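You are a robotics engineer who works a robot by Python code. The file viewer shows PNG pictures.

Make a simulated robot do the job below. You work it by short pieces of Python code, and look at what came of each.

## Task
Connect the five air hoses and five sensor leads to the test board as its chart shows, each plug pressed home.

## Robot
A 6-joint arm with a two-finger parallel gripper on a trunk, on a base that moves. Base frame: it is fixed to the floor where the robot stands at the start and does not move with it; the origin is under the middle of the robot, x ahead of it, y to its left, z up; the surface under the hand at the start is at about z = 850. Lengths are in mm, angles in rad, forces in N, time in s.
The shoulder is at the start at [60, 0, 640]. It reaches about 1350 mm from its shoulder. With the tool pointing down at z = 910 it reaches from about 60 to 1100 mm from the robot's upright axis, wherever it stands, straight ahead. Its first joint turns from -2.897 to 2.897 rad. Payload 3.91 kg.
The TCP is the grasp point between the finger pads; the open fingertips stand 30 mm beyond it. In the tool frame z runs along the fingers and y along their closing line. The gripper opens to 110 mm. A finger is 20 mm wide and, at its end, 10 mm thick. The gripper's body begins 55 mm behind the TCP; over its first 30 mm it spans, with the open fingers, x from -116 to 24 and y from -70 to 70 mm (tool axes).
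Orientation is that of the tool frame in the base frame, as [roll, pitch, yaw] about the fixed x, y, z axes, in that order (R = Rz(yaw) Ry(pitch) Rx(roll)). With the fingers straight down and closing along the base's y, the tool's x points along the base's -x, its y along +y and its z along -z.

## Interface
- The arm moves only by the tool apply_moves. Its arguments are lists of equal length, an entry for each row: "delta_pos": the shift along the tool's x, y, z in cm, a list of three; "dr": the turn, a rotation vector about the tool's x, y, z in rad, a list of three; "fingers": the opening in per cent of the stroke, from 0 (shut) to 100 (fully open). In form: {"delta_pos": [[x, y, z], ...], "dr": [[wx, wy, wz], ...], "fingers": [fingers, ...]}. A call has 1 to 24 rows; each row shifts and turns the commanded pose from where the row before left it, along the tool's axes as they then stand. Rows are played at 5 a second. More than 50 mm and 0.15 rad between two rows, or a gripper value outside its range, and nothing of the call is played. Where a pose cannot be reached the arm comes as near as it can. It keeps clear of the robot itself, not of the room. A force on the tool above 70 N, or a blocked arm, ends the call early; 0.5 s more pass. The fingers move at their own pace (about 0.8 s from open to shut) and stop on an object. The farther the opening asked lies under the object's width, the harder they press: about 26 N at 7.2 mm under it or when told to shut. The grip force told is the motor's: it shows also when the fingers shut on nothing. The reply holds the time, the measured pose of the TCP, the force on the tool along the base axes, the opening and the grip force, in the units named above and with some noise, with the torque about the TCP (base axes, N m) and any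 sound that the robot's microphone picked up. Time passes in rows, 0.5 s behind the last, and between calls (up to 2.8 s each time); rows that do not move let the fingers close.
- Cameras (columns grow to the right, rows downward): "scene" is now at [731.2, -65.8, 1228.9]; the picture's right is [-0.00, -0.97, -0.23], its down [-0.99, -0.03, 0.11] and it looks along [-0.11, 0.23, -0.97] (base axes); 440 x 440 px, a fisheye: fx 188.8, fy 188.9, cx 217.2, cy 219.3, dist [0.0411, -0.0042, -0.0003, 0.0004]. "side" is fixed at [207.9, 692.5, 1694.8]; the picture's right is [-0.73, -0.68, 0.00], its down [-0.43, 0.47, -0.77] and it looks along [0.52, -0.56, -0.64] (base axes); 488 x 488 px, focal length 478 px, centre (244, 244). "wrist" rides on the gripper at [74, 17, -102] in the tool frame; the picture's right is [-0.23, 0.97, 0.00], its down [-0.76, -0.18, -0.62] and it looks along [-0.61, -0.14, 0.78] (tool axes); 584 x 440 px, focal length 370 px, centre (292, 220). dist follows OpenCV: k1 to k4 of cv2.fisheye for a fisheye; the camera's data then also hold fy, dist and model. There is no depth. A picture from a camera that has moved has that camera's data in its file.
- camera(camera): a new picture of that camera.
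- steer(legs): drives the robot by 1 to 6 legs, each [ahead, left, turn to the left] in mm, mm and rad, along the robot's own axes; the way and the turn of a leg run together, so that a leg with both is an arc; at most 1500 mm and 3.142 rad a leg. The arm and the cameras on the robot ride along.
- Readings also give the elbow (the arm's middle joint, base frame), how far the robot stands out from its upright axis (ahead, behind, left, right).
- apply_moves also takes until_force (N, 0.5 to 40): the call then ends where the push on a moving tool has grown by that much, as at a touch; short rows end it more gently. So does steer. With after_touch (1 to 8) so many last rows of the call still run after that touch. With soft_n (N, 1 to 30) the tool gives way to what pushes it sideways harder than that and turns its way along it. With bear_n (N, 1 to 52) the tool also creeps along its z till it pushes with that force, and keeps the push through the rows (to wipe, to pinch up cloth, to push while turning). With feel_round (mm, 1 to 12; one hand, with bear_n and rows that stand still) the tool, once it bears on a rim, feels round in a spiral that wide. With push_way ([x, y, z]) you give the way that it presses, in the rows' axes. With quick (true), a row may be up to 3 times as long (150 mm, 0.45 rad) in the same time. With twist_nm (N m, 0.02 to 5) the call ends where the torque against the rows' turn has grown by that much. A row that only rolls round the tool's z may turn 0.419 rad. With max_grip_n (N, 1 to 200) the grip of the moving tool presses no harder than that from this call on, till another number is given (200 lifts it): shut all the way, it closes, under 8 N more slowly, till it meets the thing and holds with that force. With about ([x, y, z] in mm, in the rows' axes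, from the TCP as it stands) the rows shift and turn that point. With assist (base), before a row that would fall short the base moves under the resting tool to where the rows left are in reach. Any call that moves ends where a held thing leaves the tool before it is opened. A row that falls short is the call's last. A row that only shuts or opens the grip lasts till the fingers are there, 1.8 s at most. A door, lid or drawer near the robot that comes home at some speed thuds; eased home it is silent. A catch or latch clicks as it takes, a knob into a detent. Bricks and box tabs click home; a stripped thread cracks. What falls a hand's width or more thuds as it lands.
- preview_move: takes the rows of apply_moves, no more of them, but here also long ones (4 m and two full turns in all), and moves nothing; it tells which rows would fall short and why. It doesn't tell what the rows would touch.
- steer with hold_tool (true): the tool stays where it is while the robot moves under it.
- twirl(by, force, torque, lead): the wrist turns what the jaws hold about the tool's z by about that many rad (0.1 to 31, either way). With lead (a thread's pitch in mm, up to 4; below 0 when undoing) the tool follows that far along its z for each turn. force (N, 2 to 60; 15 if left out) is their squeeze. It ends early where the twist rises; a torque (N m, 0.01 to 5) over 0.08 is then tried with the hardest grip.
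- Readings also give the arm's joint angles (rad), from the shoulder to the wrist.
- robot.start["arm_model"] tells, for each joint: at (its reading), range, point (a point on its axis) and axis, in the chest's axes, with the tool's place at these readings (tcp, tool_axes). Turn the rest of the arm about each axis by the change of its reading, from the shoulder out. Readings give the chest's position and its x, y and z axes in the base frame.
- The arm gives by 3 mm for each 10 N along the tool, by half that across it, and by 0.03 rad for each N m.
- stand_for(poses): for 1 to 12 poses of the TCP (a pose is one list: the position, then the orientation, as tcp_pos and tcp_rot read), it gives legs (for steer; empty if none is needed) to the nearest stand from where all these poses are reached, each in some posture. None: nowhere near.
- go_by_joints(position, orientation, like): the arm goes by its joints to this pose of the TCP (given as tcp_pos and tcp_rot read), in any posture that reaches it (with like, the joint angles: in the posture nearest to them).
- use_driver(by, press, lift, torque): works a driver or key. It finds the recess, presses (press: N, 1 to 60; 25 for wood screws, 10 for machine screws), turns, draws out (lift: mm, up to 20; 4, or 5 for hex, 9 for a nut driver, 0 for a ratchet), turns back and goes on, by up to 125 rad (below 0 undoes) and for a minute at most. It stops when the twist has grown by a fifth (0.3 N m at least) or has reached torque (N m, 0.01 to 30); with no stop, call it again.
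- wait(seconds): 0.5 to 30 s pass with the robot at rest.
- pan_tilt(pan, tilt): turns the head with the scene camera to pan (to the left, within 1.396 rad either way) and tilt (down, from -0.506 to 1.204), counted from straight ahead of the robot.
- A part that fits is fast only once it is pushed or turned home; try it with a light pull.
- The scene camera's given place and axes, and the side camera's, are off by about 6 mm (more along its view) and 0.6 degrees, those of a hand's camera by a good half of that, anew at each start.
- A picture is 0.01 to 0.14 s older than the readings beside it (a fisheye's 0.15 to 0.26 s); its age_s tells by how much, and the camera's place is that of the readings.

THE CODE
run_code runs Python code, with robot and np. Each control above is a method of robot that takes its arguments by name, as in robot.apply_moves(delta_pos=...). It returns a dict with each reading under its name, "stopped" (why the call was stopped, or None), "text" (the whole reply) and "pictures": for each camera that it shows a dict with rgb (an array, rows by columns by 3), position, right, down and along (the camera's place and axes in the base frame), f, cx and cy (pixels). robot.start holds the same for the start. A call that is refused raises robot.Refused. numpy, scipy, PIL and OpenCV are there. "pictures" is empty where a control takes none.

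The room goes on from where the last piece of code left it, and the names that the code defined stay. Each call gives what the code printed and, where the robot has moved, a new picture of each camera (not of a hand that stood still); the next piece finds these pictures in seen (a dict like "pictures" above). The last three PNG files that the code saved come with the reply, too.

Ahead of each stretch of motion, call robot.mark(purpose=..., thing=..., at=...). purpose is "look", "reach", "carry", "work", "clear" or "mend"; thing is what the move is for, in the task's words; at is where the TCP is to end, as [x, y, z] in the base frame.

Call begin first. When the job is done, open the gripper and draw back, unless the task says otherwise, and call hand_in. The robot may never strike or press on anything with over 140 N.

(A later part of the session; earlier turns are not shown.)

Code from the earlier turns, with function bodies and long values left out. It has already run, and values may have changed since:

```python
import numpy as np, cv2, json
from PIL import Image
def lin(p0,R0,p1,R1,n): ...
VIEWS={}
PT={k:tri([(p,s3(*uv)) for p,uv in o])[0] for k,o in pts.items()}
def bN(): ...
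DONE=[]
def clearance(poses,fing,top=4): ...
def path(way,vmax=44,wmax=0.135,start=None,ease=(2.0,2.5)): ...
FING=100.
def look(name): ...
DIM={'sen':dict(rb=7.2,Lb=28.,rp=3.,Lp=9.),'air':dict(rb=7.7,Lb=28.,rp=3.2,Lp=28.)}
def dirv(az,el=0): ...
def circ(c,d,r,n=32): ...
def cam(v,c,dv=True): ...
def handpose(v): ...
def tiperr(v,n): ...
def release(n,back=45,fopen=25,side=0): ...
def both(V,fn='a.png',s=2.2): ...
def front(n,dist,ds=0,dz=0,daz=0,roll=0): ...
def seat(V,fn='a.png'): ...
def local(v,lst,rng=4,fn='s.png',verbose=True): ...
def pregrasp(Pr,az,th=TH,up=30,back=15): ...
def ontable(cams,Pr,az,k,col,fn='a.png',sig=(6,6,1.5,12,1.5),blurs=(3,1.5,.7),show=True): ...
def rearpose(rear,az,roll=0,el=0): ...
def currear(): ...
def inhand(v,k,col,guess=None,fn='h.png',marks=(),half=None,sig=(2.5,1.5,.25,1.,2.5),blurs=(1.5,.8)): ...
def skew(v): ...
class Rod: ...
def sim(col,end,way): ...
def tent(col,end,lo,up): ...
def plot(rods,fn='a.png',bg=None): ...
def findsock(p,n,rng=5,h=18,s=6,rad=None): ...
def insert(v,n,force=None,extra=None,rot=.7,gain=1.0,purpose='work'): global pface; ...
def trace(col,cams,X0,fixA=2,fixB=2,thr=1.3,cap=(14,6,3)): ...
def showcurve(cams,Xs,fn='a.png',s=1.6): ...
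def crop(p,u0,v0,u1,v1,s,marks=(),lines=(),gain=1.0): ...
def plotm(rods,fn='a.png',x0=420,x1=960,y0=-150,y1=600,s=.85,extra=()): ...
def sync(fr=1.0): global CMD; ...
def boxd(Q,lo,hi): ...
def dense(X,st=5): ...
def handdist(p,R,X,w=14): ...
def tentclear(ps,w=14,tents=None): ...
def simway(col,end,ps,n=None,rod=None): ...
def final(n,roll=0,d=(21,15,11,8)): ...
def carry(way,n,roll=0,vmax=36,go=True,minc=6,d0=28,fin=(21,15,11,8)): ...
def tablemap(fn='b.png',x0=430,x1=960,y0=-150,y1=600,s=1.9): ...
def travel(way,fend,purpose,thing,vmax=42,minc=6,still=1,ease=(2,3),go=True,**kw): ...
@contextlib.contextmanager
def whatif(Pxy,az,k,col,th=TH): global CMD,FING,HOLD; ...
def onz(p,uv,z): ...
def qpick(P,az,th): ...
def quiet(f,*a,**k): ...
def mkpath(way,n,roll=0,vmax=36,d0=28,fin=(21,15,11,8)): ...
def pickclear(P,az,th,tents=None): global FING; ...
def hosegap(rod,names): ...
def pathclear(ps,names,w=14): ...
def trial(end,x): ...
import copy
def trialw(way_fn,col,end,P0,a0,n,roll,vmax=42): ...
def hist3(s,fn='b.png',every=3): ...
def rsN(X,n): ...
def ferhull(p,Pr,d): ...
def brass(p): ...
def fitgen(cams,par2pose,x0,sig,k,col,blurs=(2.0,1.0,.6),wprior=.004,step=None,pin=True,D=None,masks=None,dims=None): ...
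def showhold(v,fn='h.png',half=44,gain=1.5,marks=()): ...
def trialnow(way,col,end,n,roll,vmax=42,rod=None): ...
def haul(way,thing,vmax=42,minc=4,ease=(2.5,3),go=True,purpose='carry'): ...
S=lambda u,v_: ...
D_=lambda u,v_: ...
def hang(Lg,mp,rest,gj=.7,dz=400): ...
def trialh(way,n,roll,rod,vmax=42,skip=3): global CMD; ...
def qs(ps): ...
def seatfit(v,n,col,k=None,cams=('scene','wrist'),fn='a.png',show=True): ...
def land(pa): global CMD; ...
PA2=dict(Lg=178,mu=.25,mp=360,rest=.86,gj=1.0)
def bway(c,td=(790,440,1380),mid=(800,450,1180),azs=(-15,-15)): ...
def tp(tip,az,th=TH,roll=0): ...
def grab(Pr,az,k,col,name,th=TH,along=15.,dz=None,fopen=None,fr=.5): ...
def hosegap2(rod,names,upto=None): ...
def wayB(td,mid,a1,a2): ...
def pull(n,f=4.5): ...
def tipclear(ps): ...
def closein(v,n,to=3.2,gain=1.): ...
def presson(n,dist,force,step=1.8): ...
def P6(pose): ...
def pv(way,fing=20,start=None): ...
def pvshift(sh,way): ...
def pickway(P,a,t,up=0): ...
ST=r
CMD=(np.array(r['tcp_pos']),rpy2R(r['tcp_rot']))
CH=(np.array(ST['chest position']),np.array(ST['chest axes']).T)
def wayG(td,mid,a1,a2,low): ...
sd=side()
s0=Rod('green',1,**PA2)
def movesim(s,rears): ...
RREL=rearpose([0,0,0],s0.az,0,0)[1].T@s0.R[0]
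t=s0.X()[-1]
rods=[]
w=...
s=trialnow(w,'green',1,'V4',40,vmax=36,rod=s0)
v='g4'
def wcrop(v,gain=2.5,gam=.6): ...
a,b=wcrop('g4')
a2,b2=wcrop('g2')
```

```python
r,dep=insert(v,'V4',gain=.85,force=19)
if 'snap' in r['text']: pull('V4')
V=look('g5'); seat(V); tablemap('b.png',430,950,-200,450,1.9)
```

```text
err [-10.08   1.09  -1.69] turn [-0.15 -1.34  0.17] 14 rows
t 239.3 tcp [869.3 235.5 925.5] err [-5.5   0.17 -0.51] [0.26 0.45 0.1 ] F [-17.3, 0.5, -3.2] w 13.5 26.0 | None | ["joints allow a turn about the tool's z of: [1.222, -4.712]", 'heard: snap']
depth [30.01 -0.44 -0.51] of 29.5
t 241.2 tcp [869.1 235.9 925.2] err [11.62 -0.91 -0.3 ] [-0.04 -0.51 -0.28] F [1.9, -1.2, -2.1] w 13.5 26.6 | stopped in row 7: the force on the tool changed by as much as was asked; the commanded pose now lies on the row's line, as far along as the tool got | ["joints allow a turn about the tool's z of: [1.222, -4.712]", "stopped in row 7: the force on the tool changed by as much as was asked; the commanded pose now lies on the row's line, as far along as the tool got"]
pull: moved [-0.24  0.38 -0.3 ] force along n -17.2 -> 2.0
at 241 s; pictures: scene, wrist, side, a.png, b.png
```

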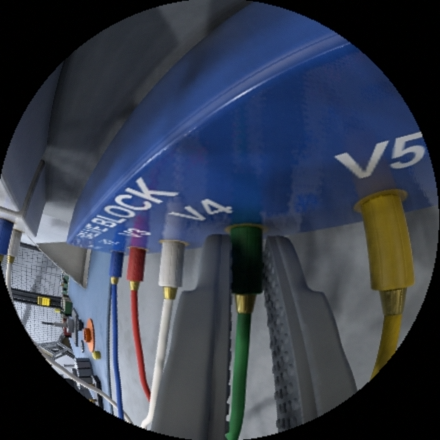

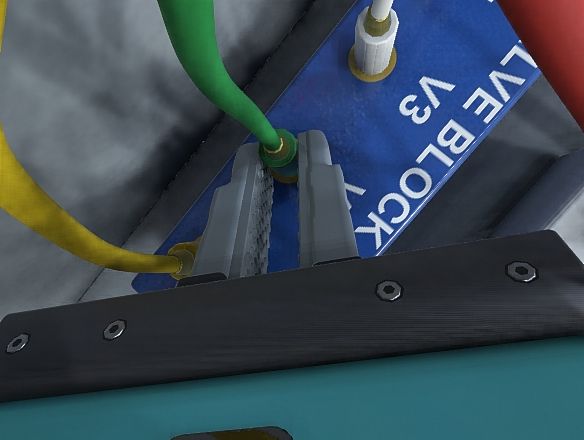

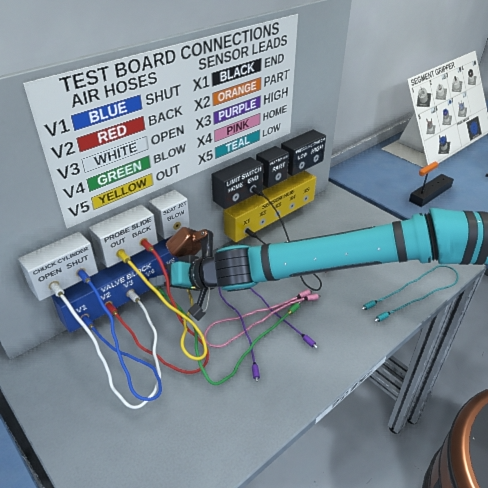

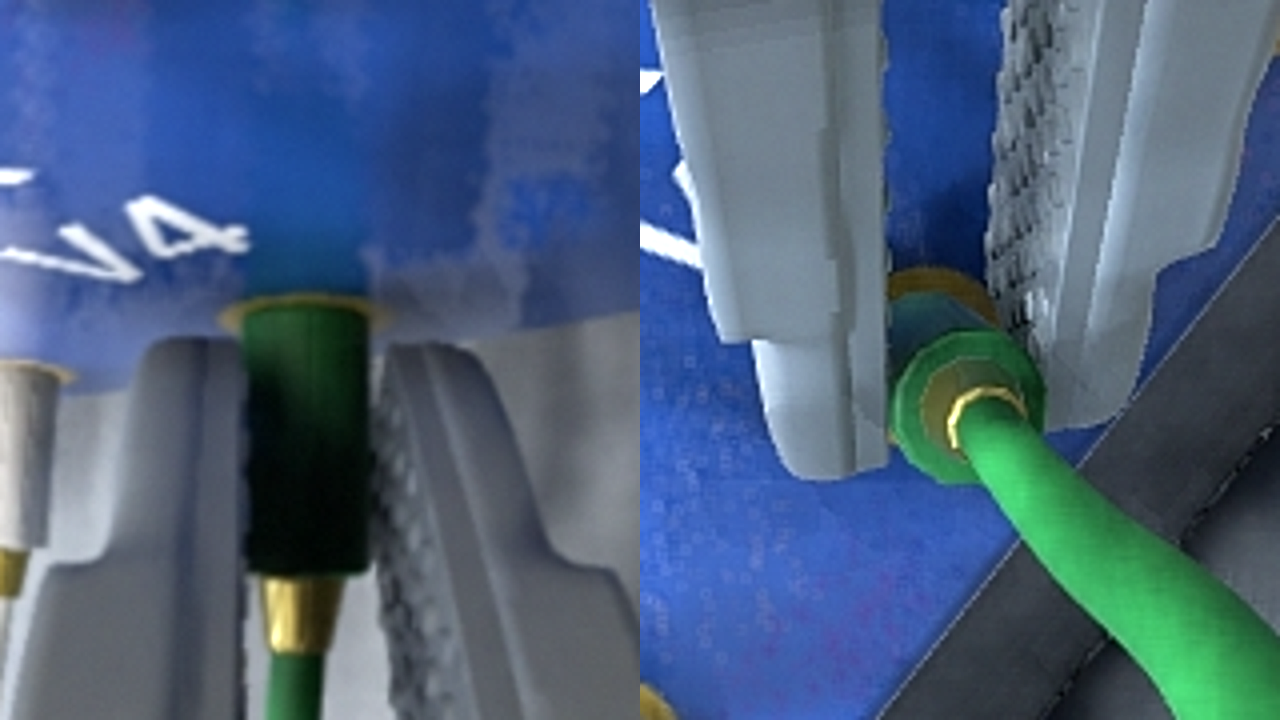

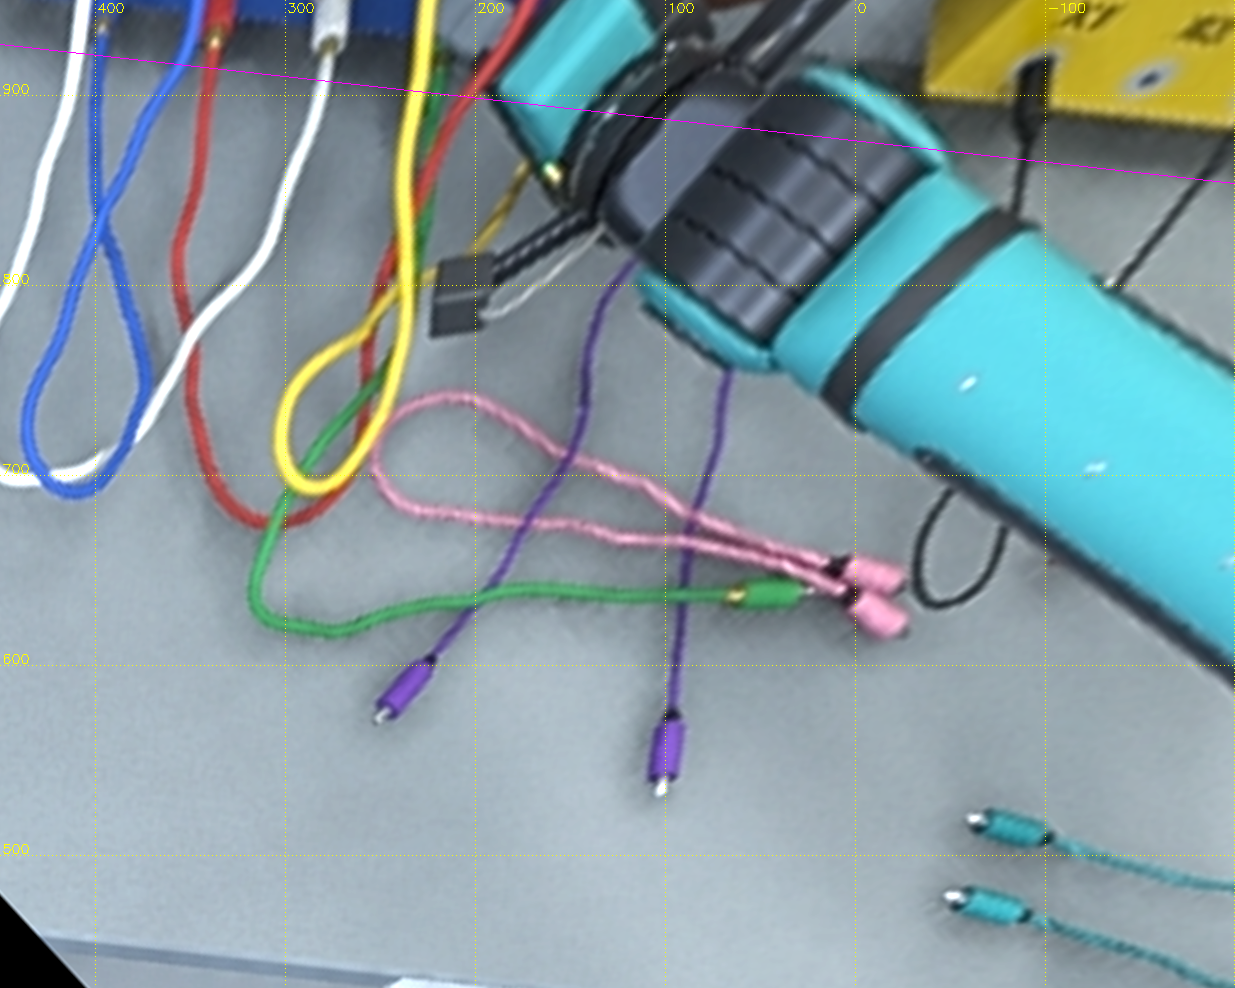

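```python
import inspect
print(CMD[0],FING,ST['tcp_pos'])
V=look('v4done'); both(V); tablemap('b.png',400,960,-450,620,1.2)
```

```text
[869.1 235.9 925.2] 0.0 [869.1, 235.9, 925.2]
at 241 s; pictures: a.png, b.png
```

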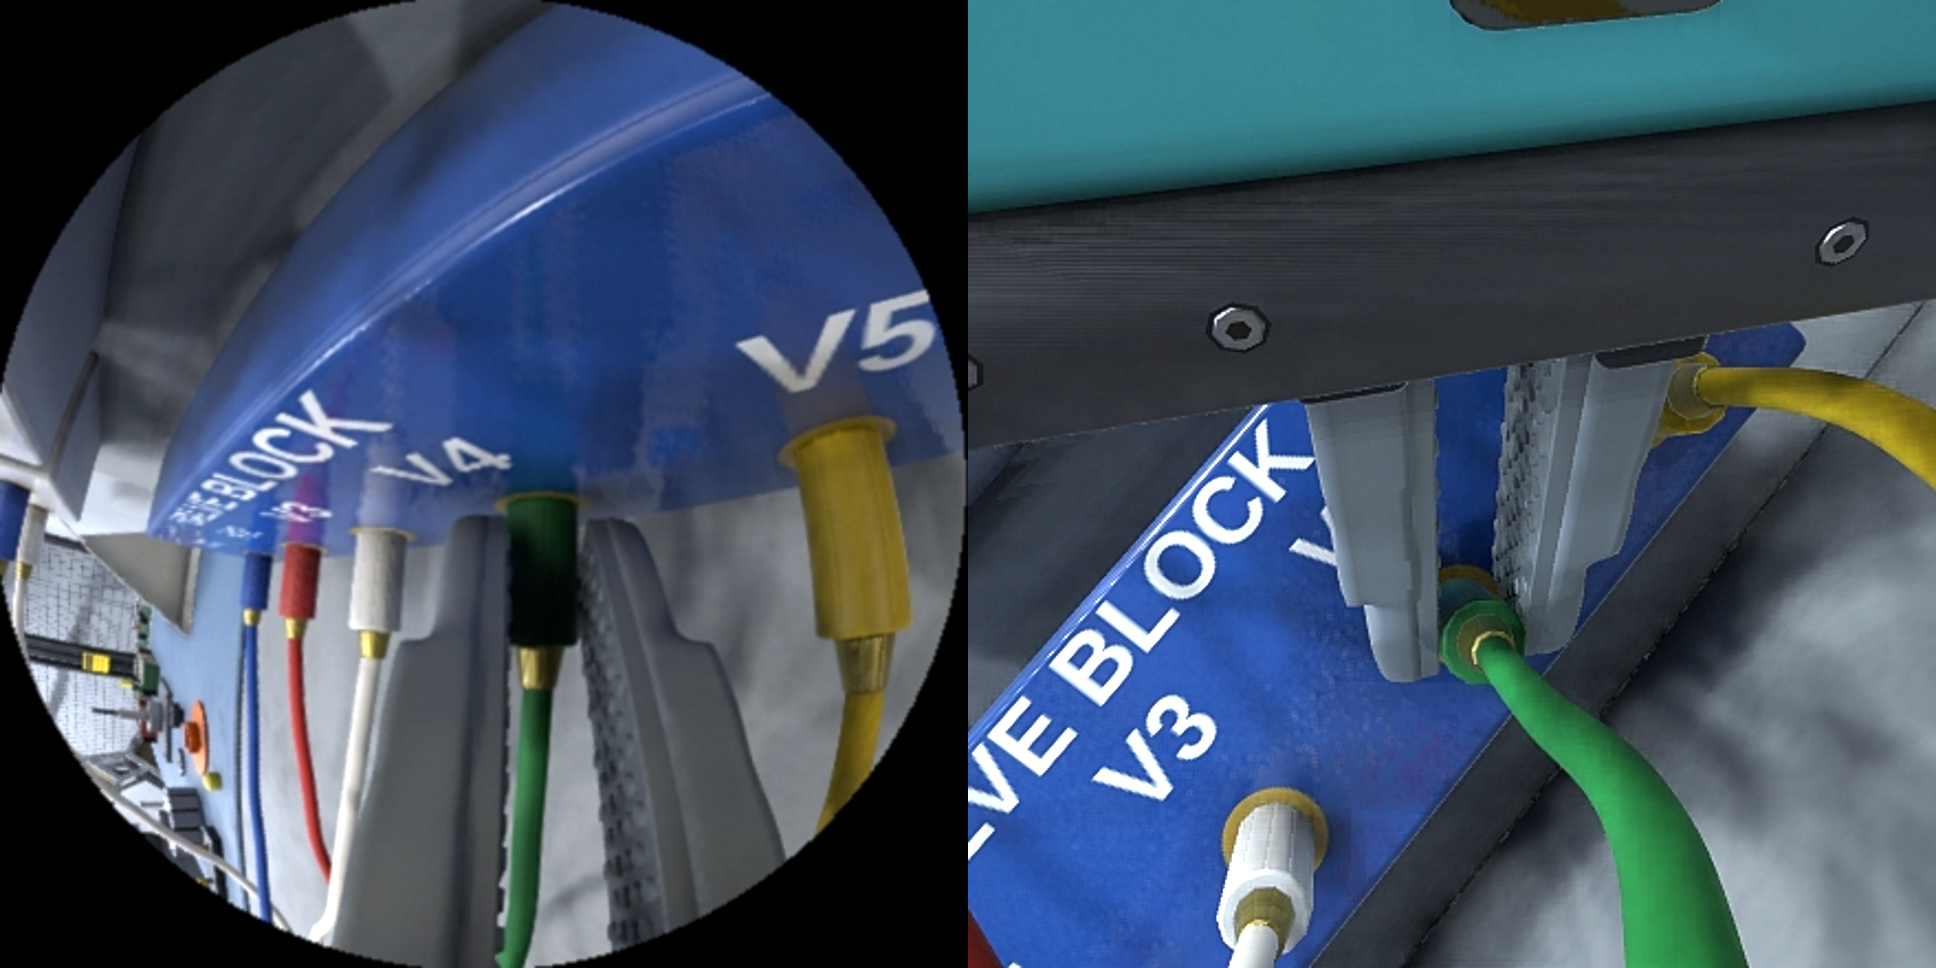

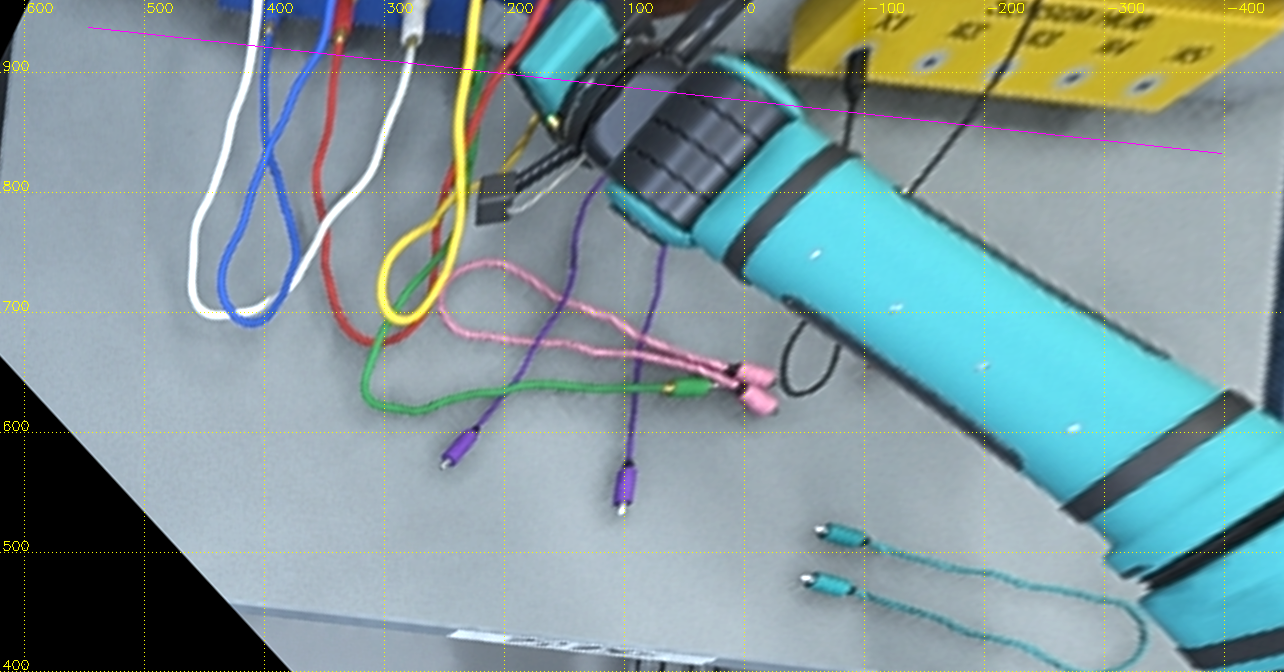

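```python
V=VIEWS['v4done']
print(PT['V4'],PT['BLOW'],CMD[1][:,2],CH[0])
for th in (35,40,45):
    print(th,qpick((637,57),-88,th))
sv=(CMD,FING,list(DONE))
pS,RS=CMD
w0=(pS-45*RS[:,2]-6*bN(),RS)
ps=[(pS+(w0[0]-pS)*s,RS) for s in (0,.15,.55,1.)]
DONE.append('V4'); FING=19
print(clearance(ps,19,5)); tentclear(ps,21)
CMD=w0; print(w0[0])
pre=pregrasp((637,57),-88,40,up=28,back=10)
for way in ([tp((790,170,985),-15,48,25),tp((690,95,985),-55,42,8),tp((645,65,935),-85,40,0),pre],):
    ps=path(way,vmax=42,ease=(2,3)); print(len(ps),clearance(ps,21,4)); tentclear(ps,23)
    print(qs([ (pS,RS)]+ps)[::3].round(2))
CMD,FING,DONE=sv
```

```text
[903.33 244.46 909.6 ] [ 894.    161.   1029.54] [ 0.81  0.32 -0.49] [  26.8 -303.8  638.9]
35 (array([-0.67,  0.34,  0.  ,  1.56, -0.48,  1.63,  2.27]), np.float64(0.38106463002230995))
40 (array([-0.68,  0.36,  0.  ,  1.55, -0.54,  1.68,  2.29]), np.float64(0.3273504481043814))
45 (array([-0.7 ,  0.38,  0.  ,  1.55, -0.6 ,  1.73,  2.3 ]), np.float64(0.27433854729199236))
[(('fing', 'V4'), (-0.4, 0)), (('fing', 'valve'), (3.5, 0)), (('fing', 'V5'), (7.0, 0)), (('head', 'valve'), (10.7, 0)), (('head', 'upV'), (12.5, 0))]
red -16b -16b -0b 21b
yellow -8c -11c -5c 9c
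white 32f 35f . .
[826.75 222.1  947.38]
15 [(('fing', 'V5'), (25.2, 0)), (('fing', 'table'), (29.3, 14)), (('fing', 'V4'), (40.1, 0)), (('fing', 'valve'), (53.9, 0))]
red 27f 39f . . . . . . . . . . . . .
black . . . . . . . . . . . . . . 34h
yellow 9f . . . . . . . . . . . . 33c 34c
[[-0.61  0.43  1.46 -0.79  0.28  1.71  0.  ]
 [-0.66  0.25  1.54 -0.76  0.67  1.57  0.  ]
 [-0.73  0.24  1.52 -0.81  1.11  1.72  0.  ]
 [-0.74  0.28  1.44 -0.74  1.49  1.89  0.  ]
 [-0.72  0.35  1.38 -0.61  1.76  2.11  0.  ]
 [-0.69  0.36  1.5  -0.54  1.73  2.27  0.  ]]
at 241 s; pictures: none, as the robot has not moved
```

```python
release('V4',fopen=19)
pre=pregrasp((637,57),-88,40,up=28,back=10)
travel([tp((790,170,985),-15,48,25),tp((690,95,985),-55,42,8),tp((645,65,935),-85,40,0),pre],21,'reach','green air hose plug',still=2)
V=look('g2pre'); both(V); cs=[cam('g2pre','scene'),cam('g2pre','wrist')]; Pr,az=ontable(cs,(637,57),-88,'air','green','b.png'); tablemap('s.png',400,960,-250,620,1.4)
```

```text
t 243.0 tcp [827.4 222.6 948.3] err [0.65 0.5  0.92] [-0.09  0.24 -0.11] F [-0.6, -0.2, -0.6] w 20.2 0.1 | None | ["joints allow a turn about the tool's z of: [1.222, -4.712]"]
15 rows [(('fing', 'V5'), (25.7, 0)), (('fing', 'table'), (29.3, 14)), (('fing', 'V4'), (39.9, 0))] every row is in reach
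red 27f 39f . . . . . . . . . . . . .
black . . . . . . . . . . . . . . 34h
yellow 9f . . . . . . . . . . . . 33c 34c
t 246.4 tcp [635.7  71.2 908.6] err [-0.84  0.92 -0.11] [ 0.07 -0.24 -0.18] F [-0.1, 0.1, 0.2] w 22.6 0.0 | None | ['mean force: [0.31, -0.18, -0.91]', "joints allow a turn about the tool's z of: [0.698, -5.236]"]
green rear [636.97  62.38 857.65] mid z 857.39 az,el [-87.76  -1.06] score 3.64
at 246 s; pictures: scene, wrist, side, a.png, b.png, s.png
```

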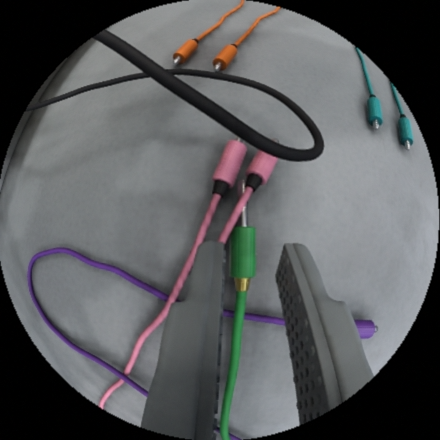

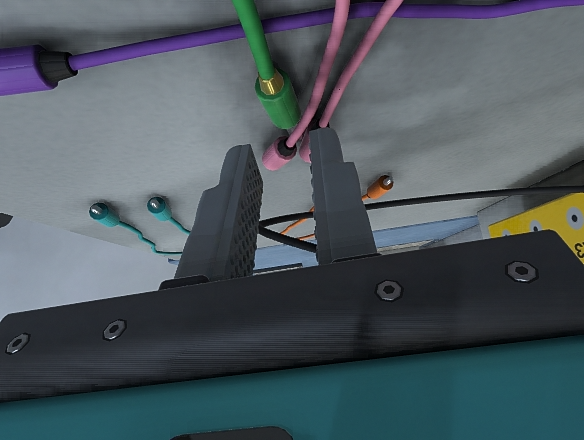

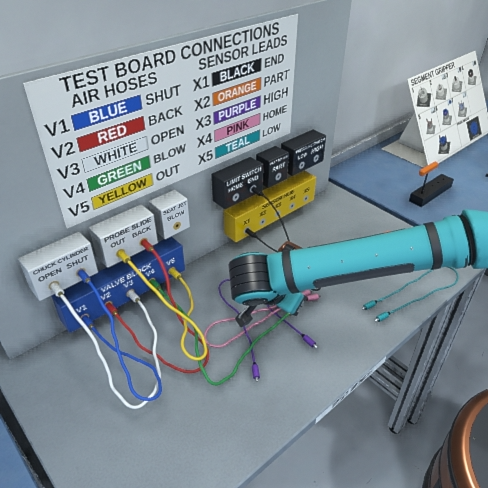

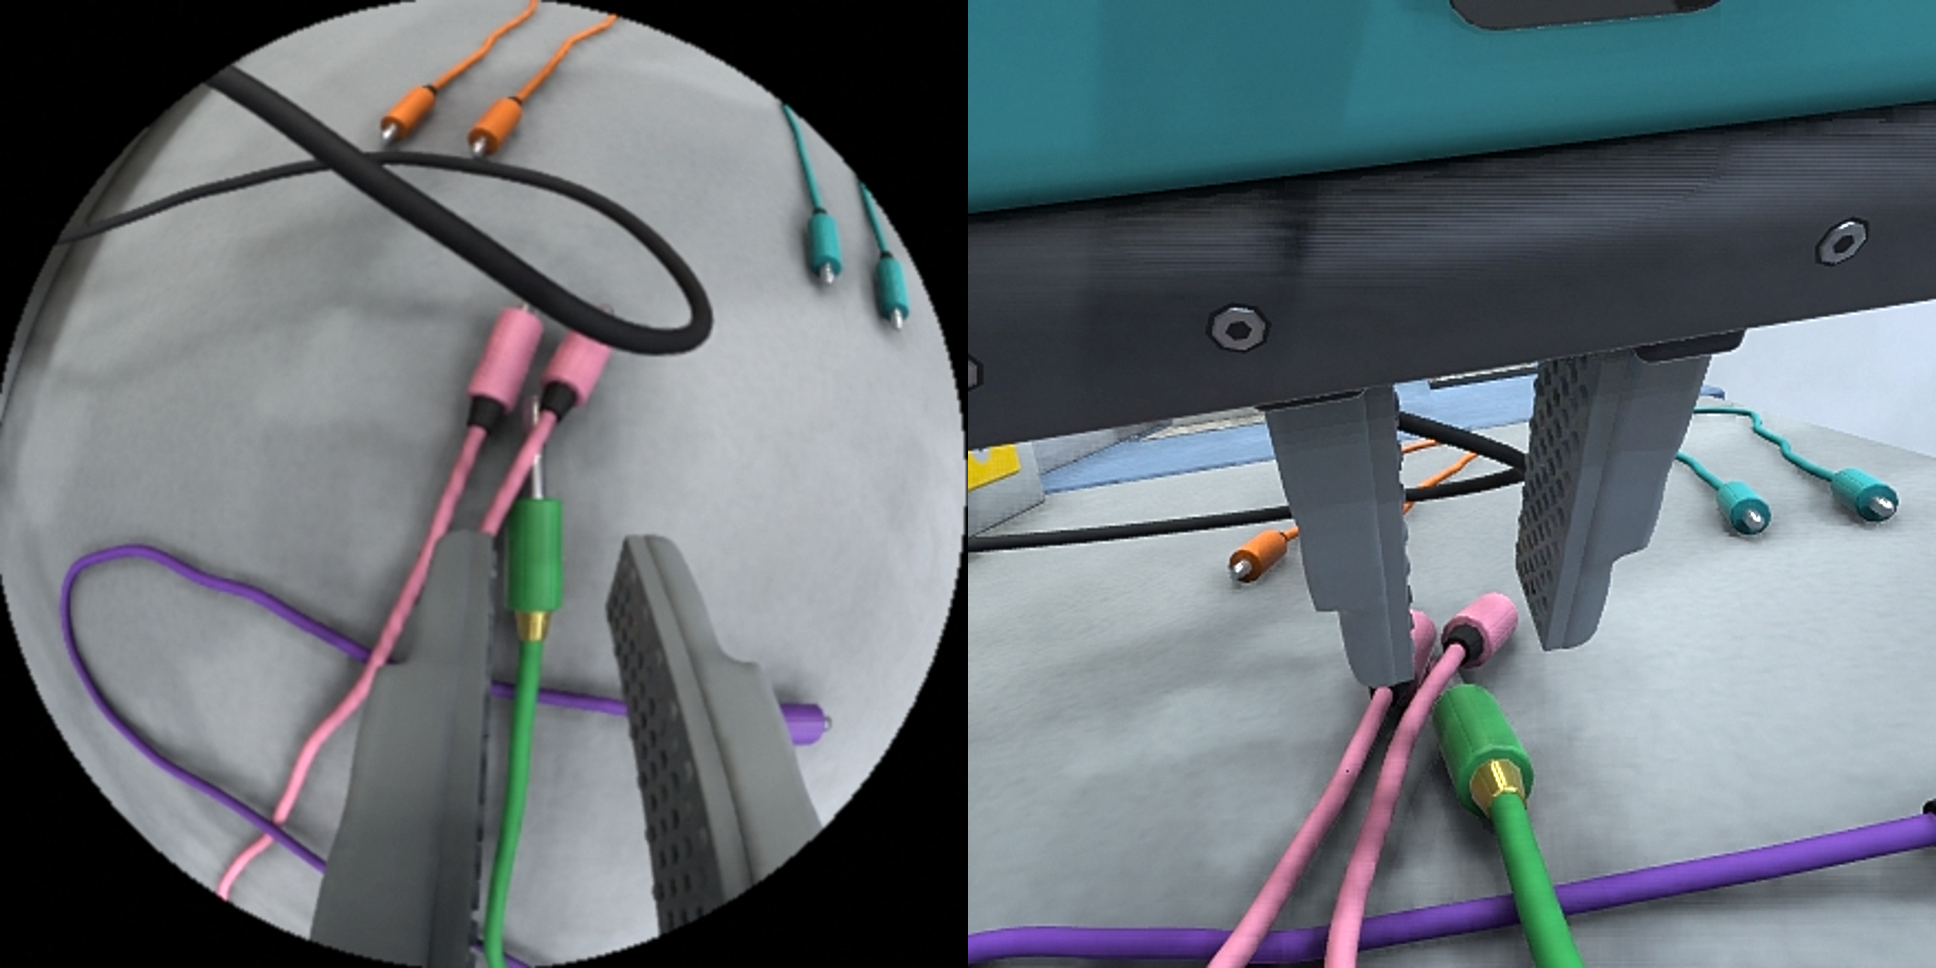

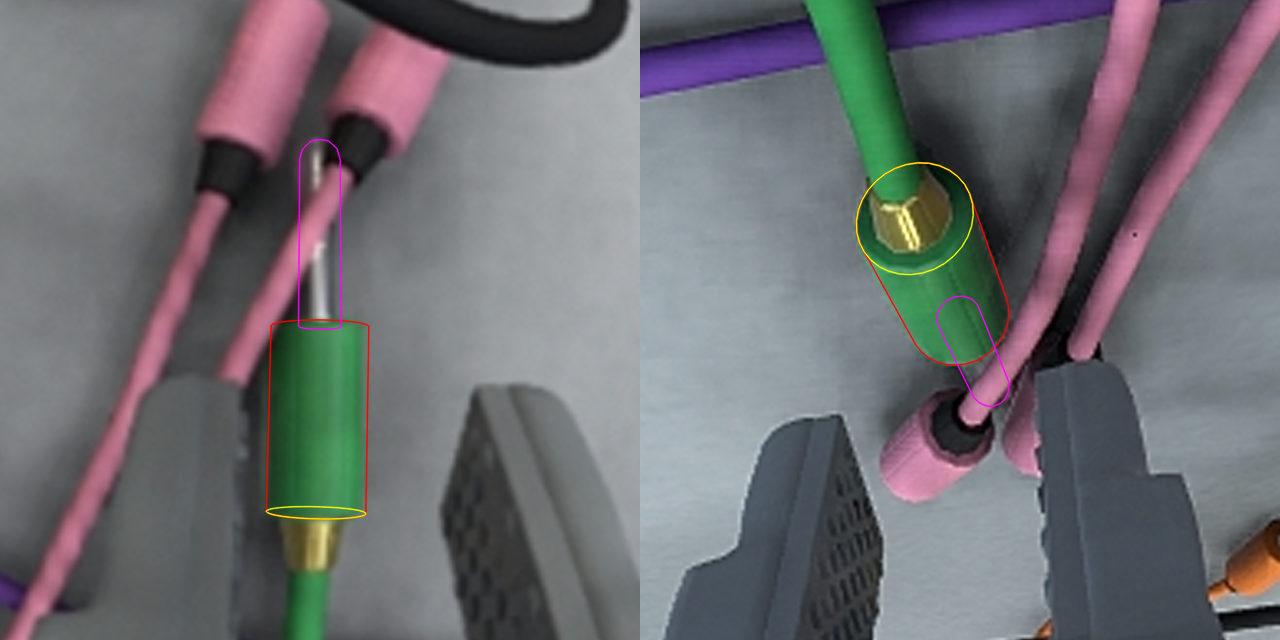

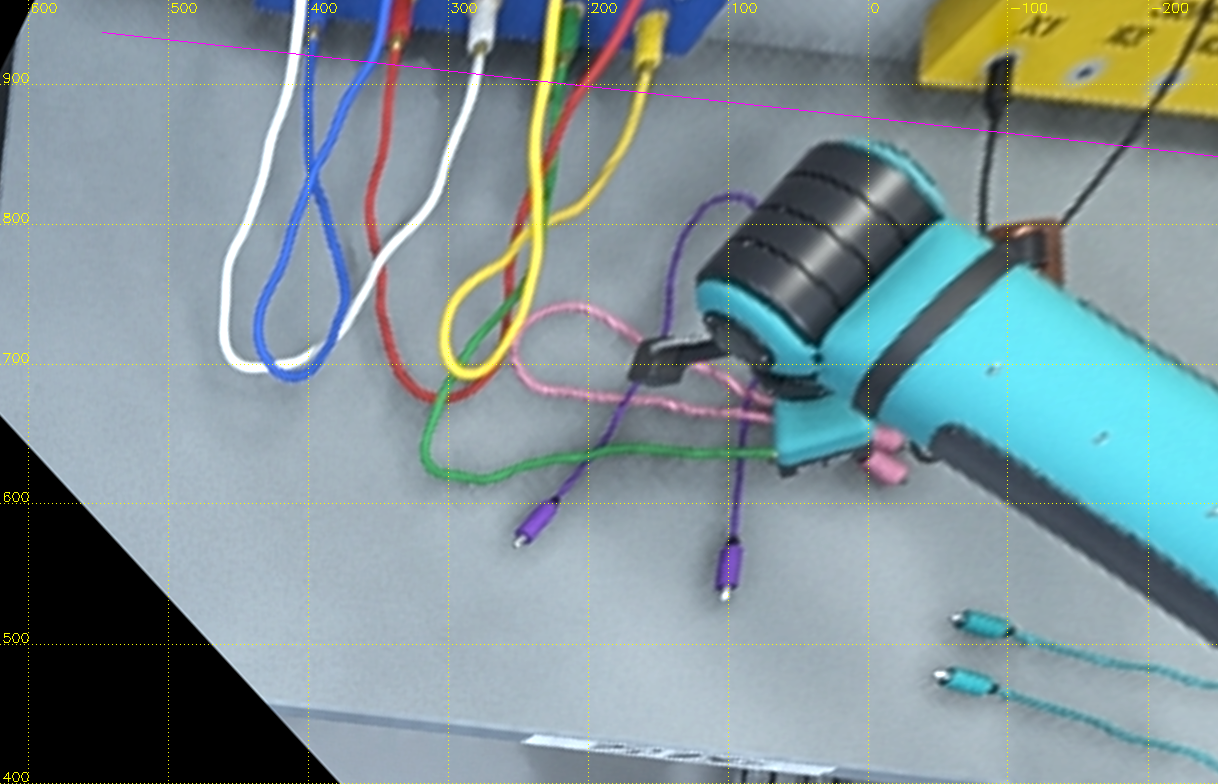

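```python
sc,wr=cs
d=dirv(az); lat=np.array([-d[1],d[0],0])
X0=np.array([[633,12,860],[641,30,860],[648,48,857],[655,66,855],[660,85,856]],float)
X=trace('pink',cs,X0,fixA=0,fixB=0,cap=(10,5,3))
print(X.round(1)); print(np.c_[(X-Pr)@d,(X-Pr)@lat,X[:,2]-850].round(1))
X1=np.array([[652,12,856],[657,30,855],[663,48,854],[670,66,854],[678,85,856]],float)
X1=trace('pink',cs,X1,fixA=0,fixB=0,cap=(10,5,3)); print(np.c_[(X1-Pr)@d,(X1-Pr)@lat,X1[:,2]-850].round(1))
Image.fromarray(np.hstack([crop(sc,150,130,310,330,4.5,marks=np.r_[X,X1]),crop(wr,230,0,390,200,4.5,marks=np.r_[X,X1])])).save('a.png')
```

```text
[[635.4  11.4 860.8]
 [643.5  29.2 861.3]
 [655.   44.7 859.4]
 [668.   59.  857.7]
 [677.5  75.9 854.7]]
[[ 50.9  -3.5  10.8]
 [ 33.5   5.2  11.3]
 [ 18.4  17.3   9.4]
 [  4.6  30.9   7.7]
 [-11.9  41.    4.7]]
[[ 47.9  16.9   3.5]
 [ 30.2  22.7   4.8]
 [ 12.4  29.3   5.5]
 [ -5.4  36.9   5.6]
 [-24.1  45.8   4.9]]
at 246 s; pictures: a.png
```

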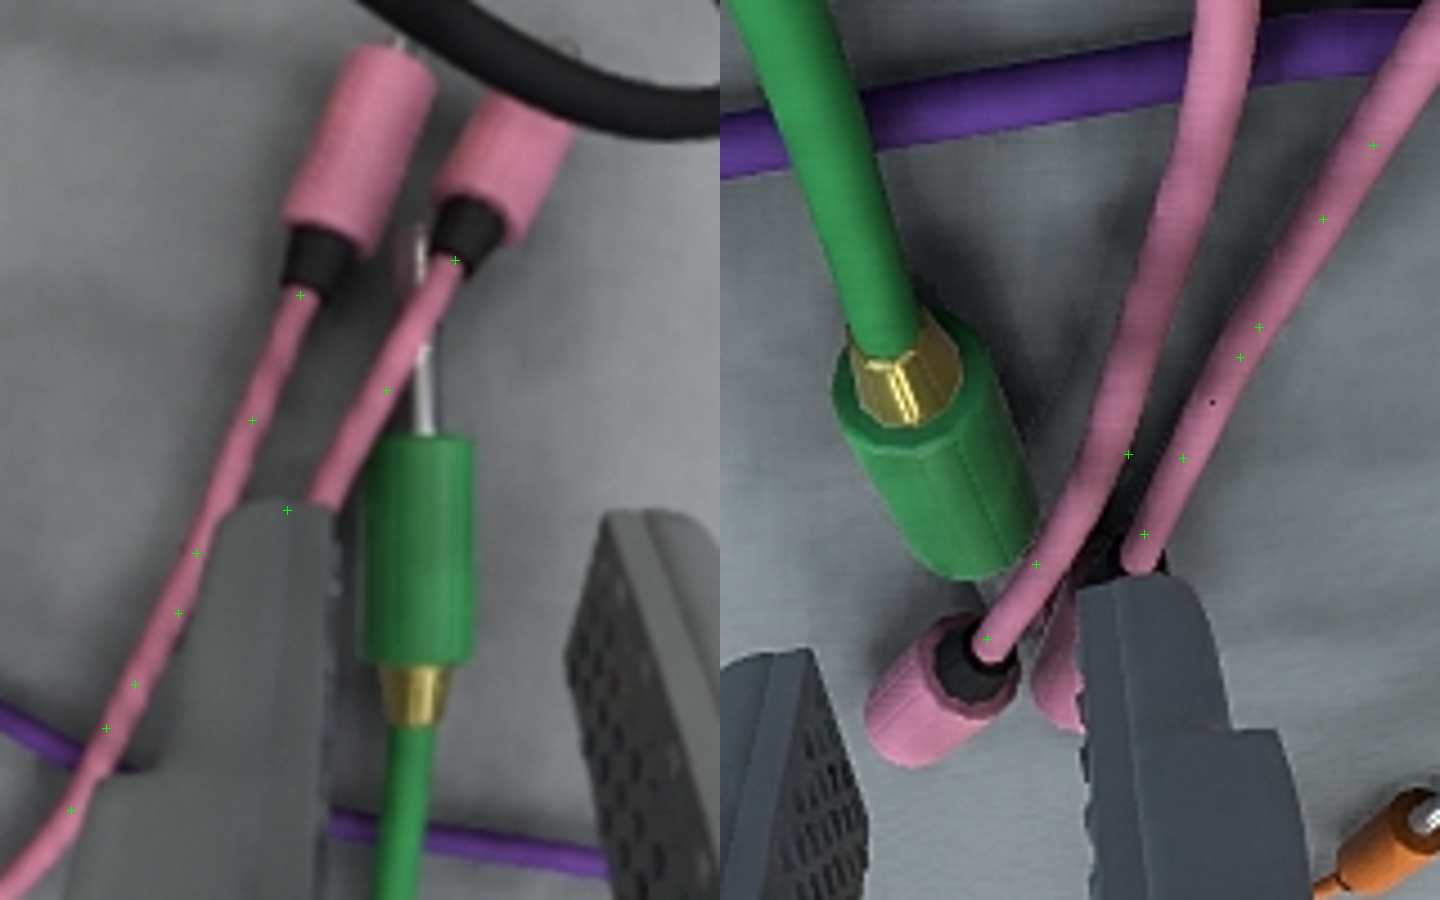

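```python
for uv in [(1040,565),(1085,490),(1125,390),(1160,280),(1200,160),(1220,50)]:
    u=((uv[0]-720)/4.5+230,uv[1]/4.5)
    print([np.r_[(onz(wr,u,z)-Pr)@d,(onz(wr,u,z)-Pr)@lat].round(1).tolist() for z in (863,861,859,857)])
for uv in [(325,495),(385,385)]:
    u=(uv[0]/4.5+150,uv[1]/4.5+130)
    print([np.r_[(onz(sc,u,z)-Pr)@d,(onz(sc,u,z)-Pr)@lat].round(1).tolist() for z in (863,861,859,857)])
```

```text
[[30.3, 6.0], [34.5, 5.6], [38.6, 5.2], [42.7, 4.9]]
[[16.6, 12.7], [20.4, 12.5], [24.2, 12.3], [28.0, 12.1]]
[[0.7, 18.4], [4.1, 18.3], [7.5, 18.3], [10.9, 18.2]]
[[-13.7, 22.8], [-10.7, 22.8], [-7.7, 22.9], [-4.7, 23.0]]
[[-26.4, 26.8], [-23.7, 27.0], [-21.1, 27.1], [-18.4, 27.3]]
[[-36.4, 28.8], [-34.0, 29.0], [-31.6, 29.2], [-29.1, 29.4]]
[[20.2, 12.5], [20.3, 12.6], [20.4, 12.6], [20.5, 12.7]]
[[33.8, 5.5], [34.2, 5.4], [34.5, 5.3], [34.9, 5.2]]
at 246 s; pictures: none, as the robot has not moved
```

```python
Pg=Pr-1.2*lat
r=grab(Pg,az,'air','green','g2held',th=40,along=12.8,dz=0,fopen=17.8)
both(VIEWS['g2held'])
```

```text
[(('fing', 'table'), (1.3, 3)), (('wcam', 'table'), (43.5, 3)), (('body', 'table'), (57.4, 3)), (('head', 'table'), (98.6, 3)), (('wrist', 'table'), (125.8, 3))]
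black 33h 30h 29h 28h
yellow 33c 35c 38c 40c
t 248.8 tcp [635.4  67.2 882.1] err [-0.12 -1.61  1.39] [-0.15 -0.38  0.15] F [1.2, -0.8, 4.7] w 13.7 26.1 | None | ['mean force: [0.88, 0.45, 4.72]', "joints allow a turn about the tool's z of: [0.698, -5.236]"]
change fwd,up,side,yaw,pitch [ 0.73  1.42  0.05  0.94 -7.89] score 2.45
hold rear [ 8.43 -0.08 21.38] tilt 47.8 yaw 0.9
(array([635.77,  59.86, 860.32]), array([-86.6,  -7.7]))
at 249 s; pictures: scene, wrist, side, h.png, a.png
```

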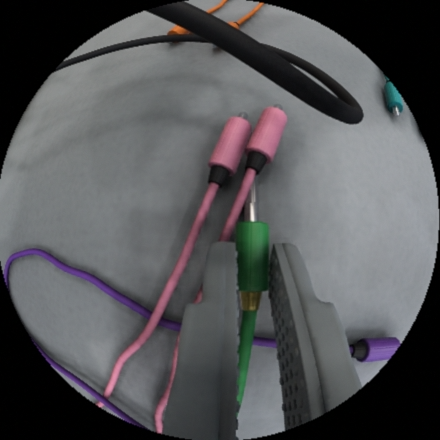

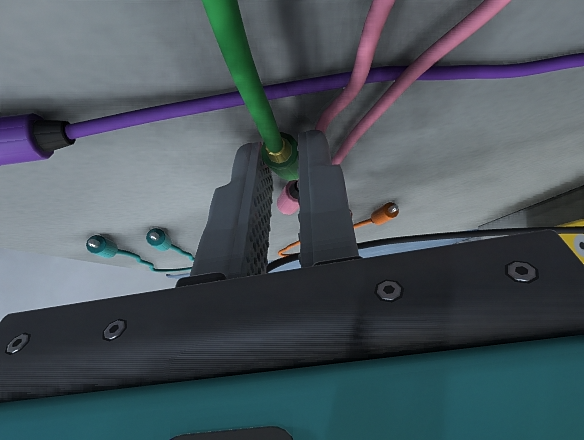

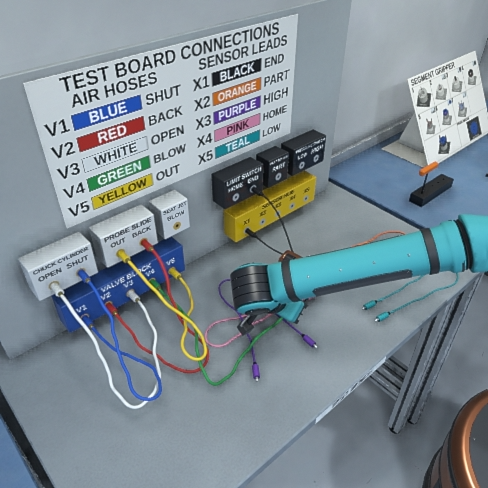

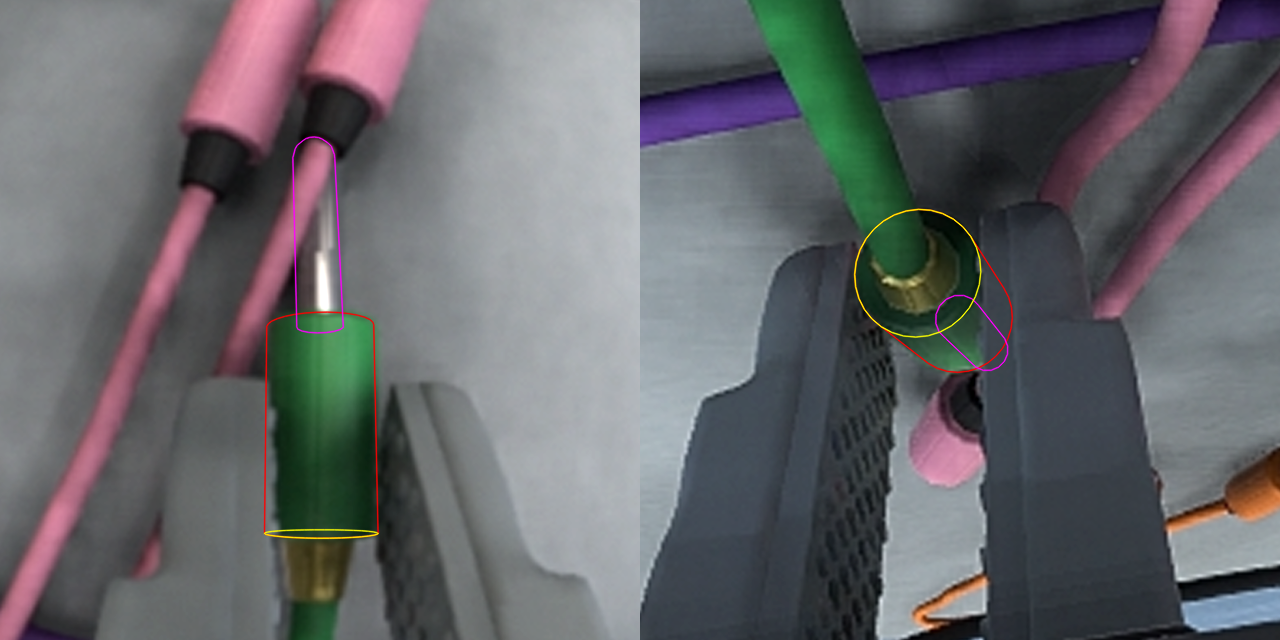

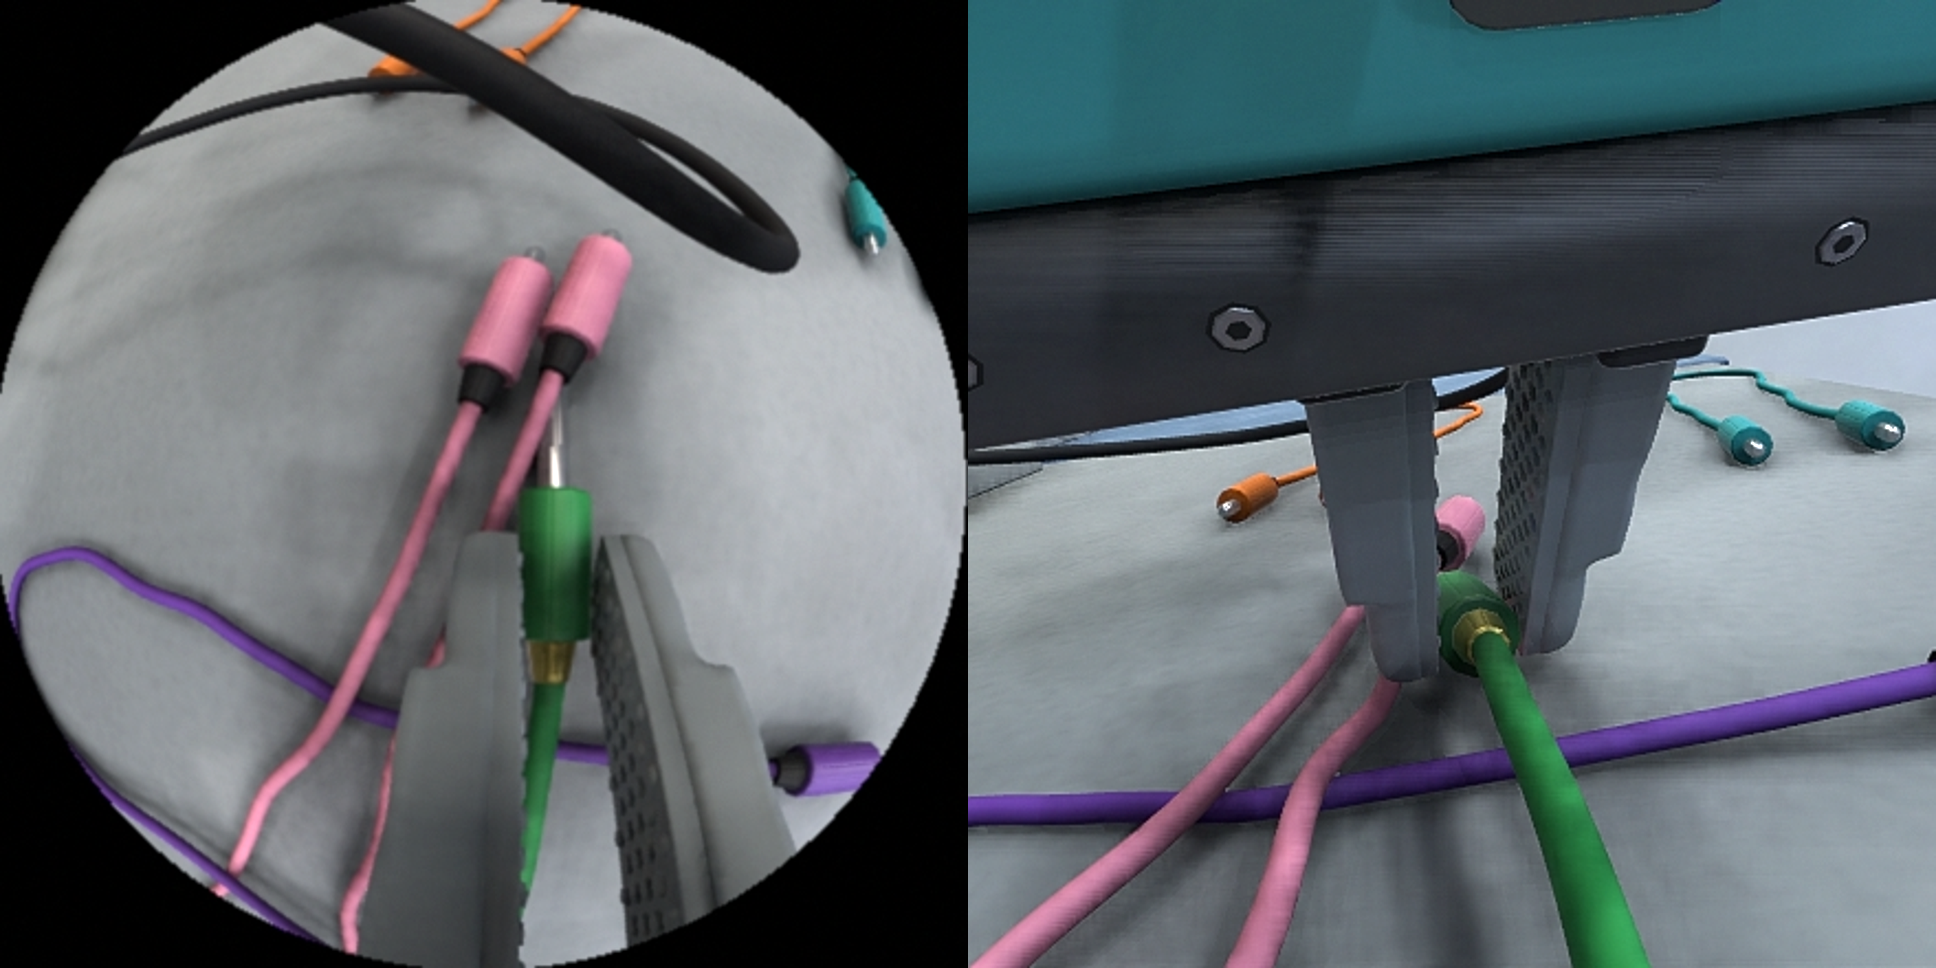

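```python
c=currear(); print(c)
way=[rearpose(c+[-.5,6,5],-86.6,0,-8),rearpose(c+[-1,24,10],-85,0,-8),rearpose([642,100,905],-74,0,-6),rearpose([690,135,985],-40,0,-2),front('BLOW',75,0,-3,-5)]
ps=carry(way,'BLOW',0,go=False,minc=4)
print(np.array([p+R@HOLD['tip'] for p,R in ps]).round(0)[:10])
```

```text
[635.77  59.86 860.32]
17 rows [(('fing', 'table'), (9.5, 0)), (('fing', 'upV'), (46.0, 16)), (('wcam', 'table'), (52.2, 0))] every row is in reach
black 38h . . . . . . . . . . . . . . . .
yellow 28c 11c 19c 37c . . . . . . . . . . . . .
[[ 639.   16.  859.]
 [ 645.   36.  874.]
 [ 658.   46.  899.]
 [ 672.   56.  921.]
 [ 689.   67.  941.]
 [ 707.   78.  959.]
 [ 725.   92.  976.]
 [ 744.  108.  991.]
 [ 764.  128. 1004.]
 [ 785.  149. 1016.]]
at 249 s; pictures: scene, wrist, side
```

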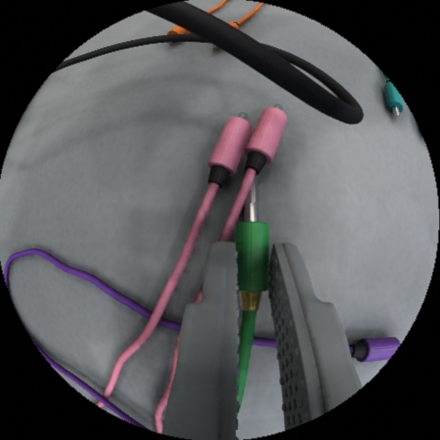

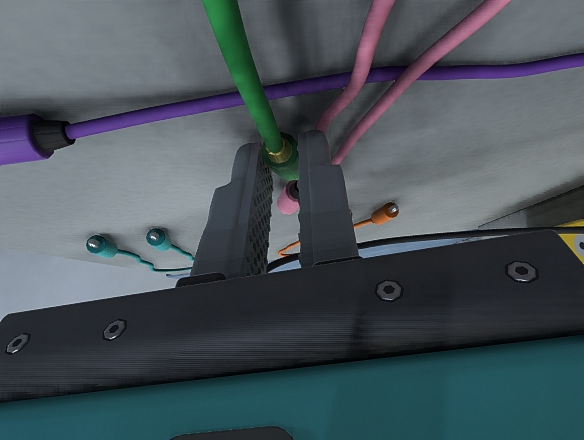

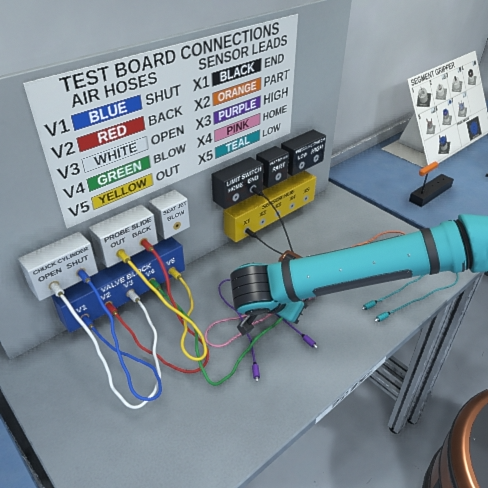

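```python
way=[rearpose(c+[-3,6,4],-87,0,-8),rearpose(c+[-11,20,11],-86,0,-8),rearpose([626,92,908],-74,0,-6),rearpose([685,130,987],-40,0,-2),front('BLOW',75,0,-3,-5)]
ps=carry(way,'BLOW',0,go=False,minc=4)
print(np.array([p+R@HOLD['tip'] for p,R in ps]).round(0)[:6])
carry(way,'BLOW',0,minc=4)
V=look('blow1'); both(V)
local('blow1',[('scene','BLOW'),('wrist','BLOW')])
print(inhand('blow1','air','green',marks=[PT['BLOW']],half=48,sig=(1.5,1,.25,1,1.5))); print(tiperr('blow1','BLOW'))
```

```text
18 rows [(('fing', 'table'), (8.8, 0)), (('fing', 'upV'), (46.0, 17)), (('wcam', 'table'), (51.4, 0))] every row is in reach
black 36h . . . . . . . . . . . . . . . . .
yellow 31c 21c 30c . . . . . . . . . . . . . . .
[[633.  14. 859.]
 [632.  29. 875.]
 [639.  35. 896.]
 [649.  44. 917.]
 [665.  54. 936.]
 [685.  65. 953.]]
18 rows [(('fing', 'table'), (8.8, 0)), (('fing', 'upV'), (46.0, 17)), (('wcam', 'table'), (51.4, 0))] every row is in reach
black 36h . . . . . . . . . . . . . . . . .
yellow 31c 21c 30c . . . . . . . . . . . . . . .
t 252.8 tcp [ 820.4  169.4 1047.6] err [ 1.11 -0.15 -2.54] [ 0.24  0.49 -0.3 ] F [0.3, 0.1, -0.5] w 13.7 26.3 | None | ["joints allow a turn about the tool's z of: [1.92, -4.014]"]
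local blow1 [('s', 'BLOW')] dv [-1.06 -0.29 -0.74] [-0.    0.01 -0.  ] dh [-0.06 -0.02 -0.04] res px [0.0, 0.0]
change fwd,up,side,yaw,pitch [-0.28 -0.04  0.15 -0.55 -0.63] score 2.94
hold rear [ 8.59  0.22 21.14] tilt 48.5 yaw -0.5
(array([ 829.01,  168.11, 1026.21]), array([-8.1, -1.2]))
[-8.41 -1.89 -4.47]
at 253 s; pictures: scene, wrist, side, a.png, s.png, h.png
```

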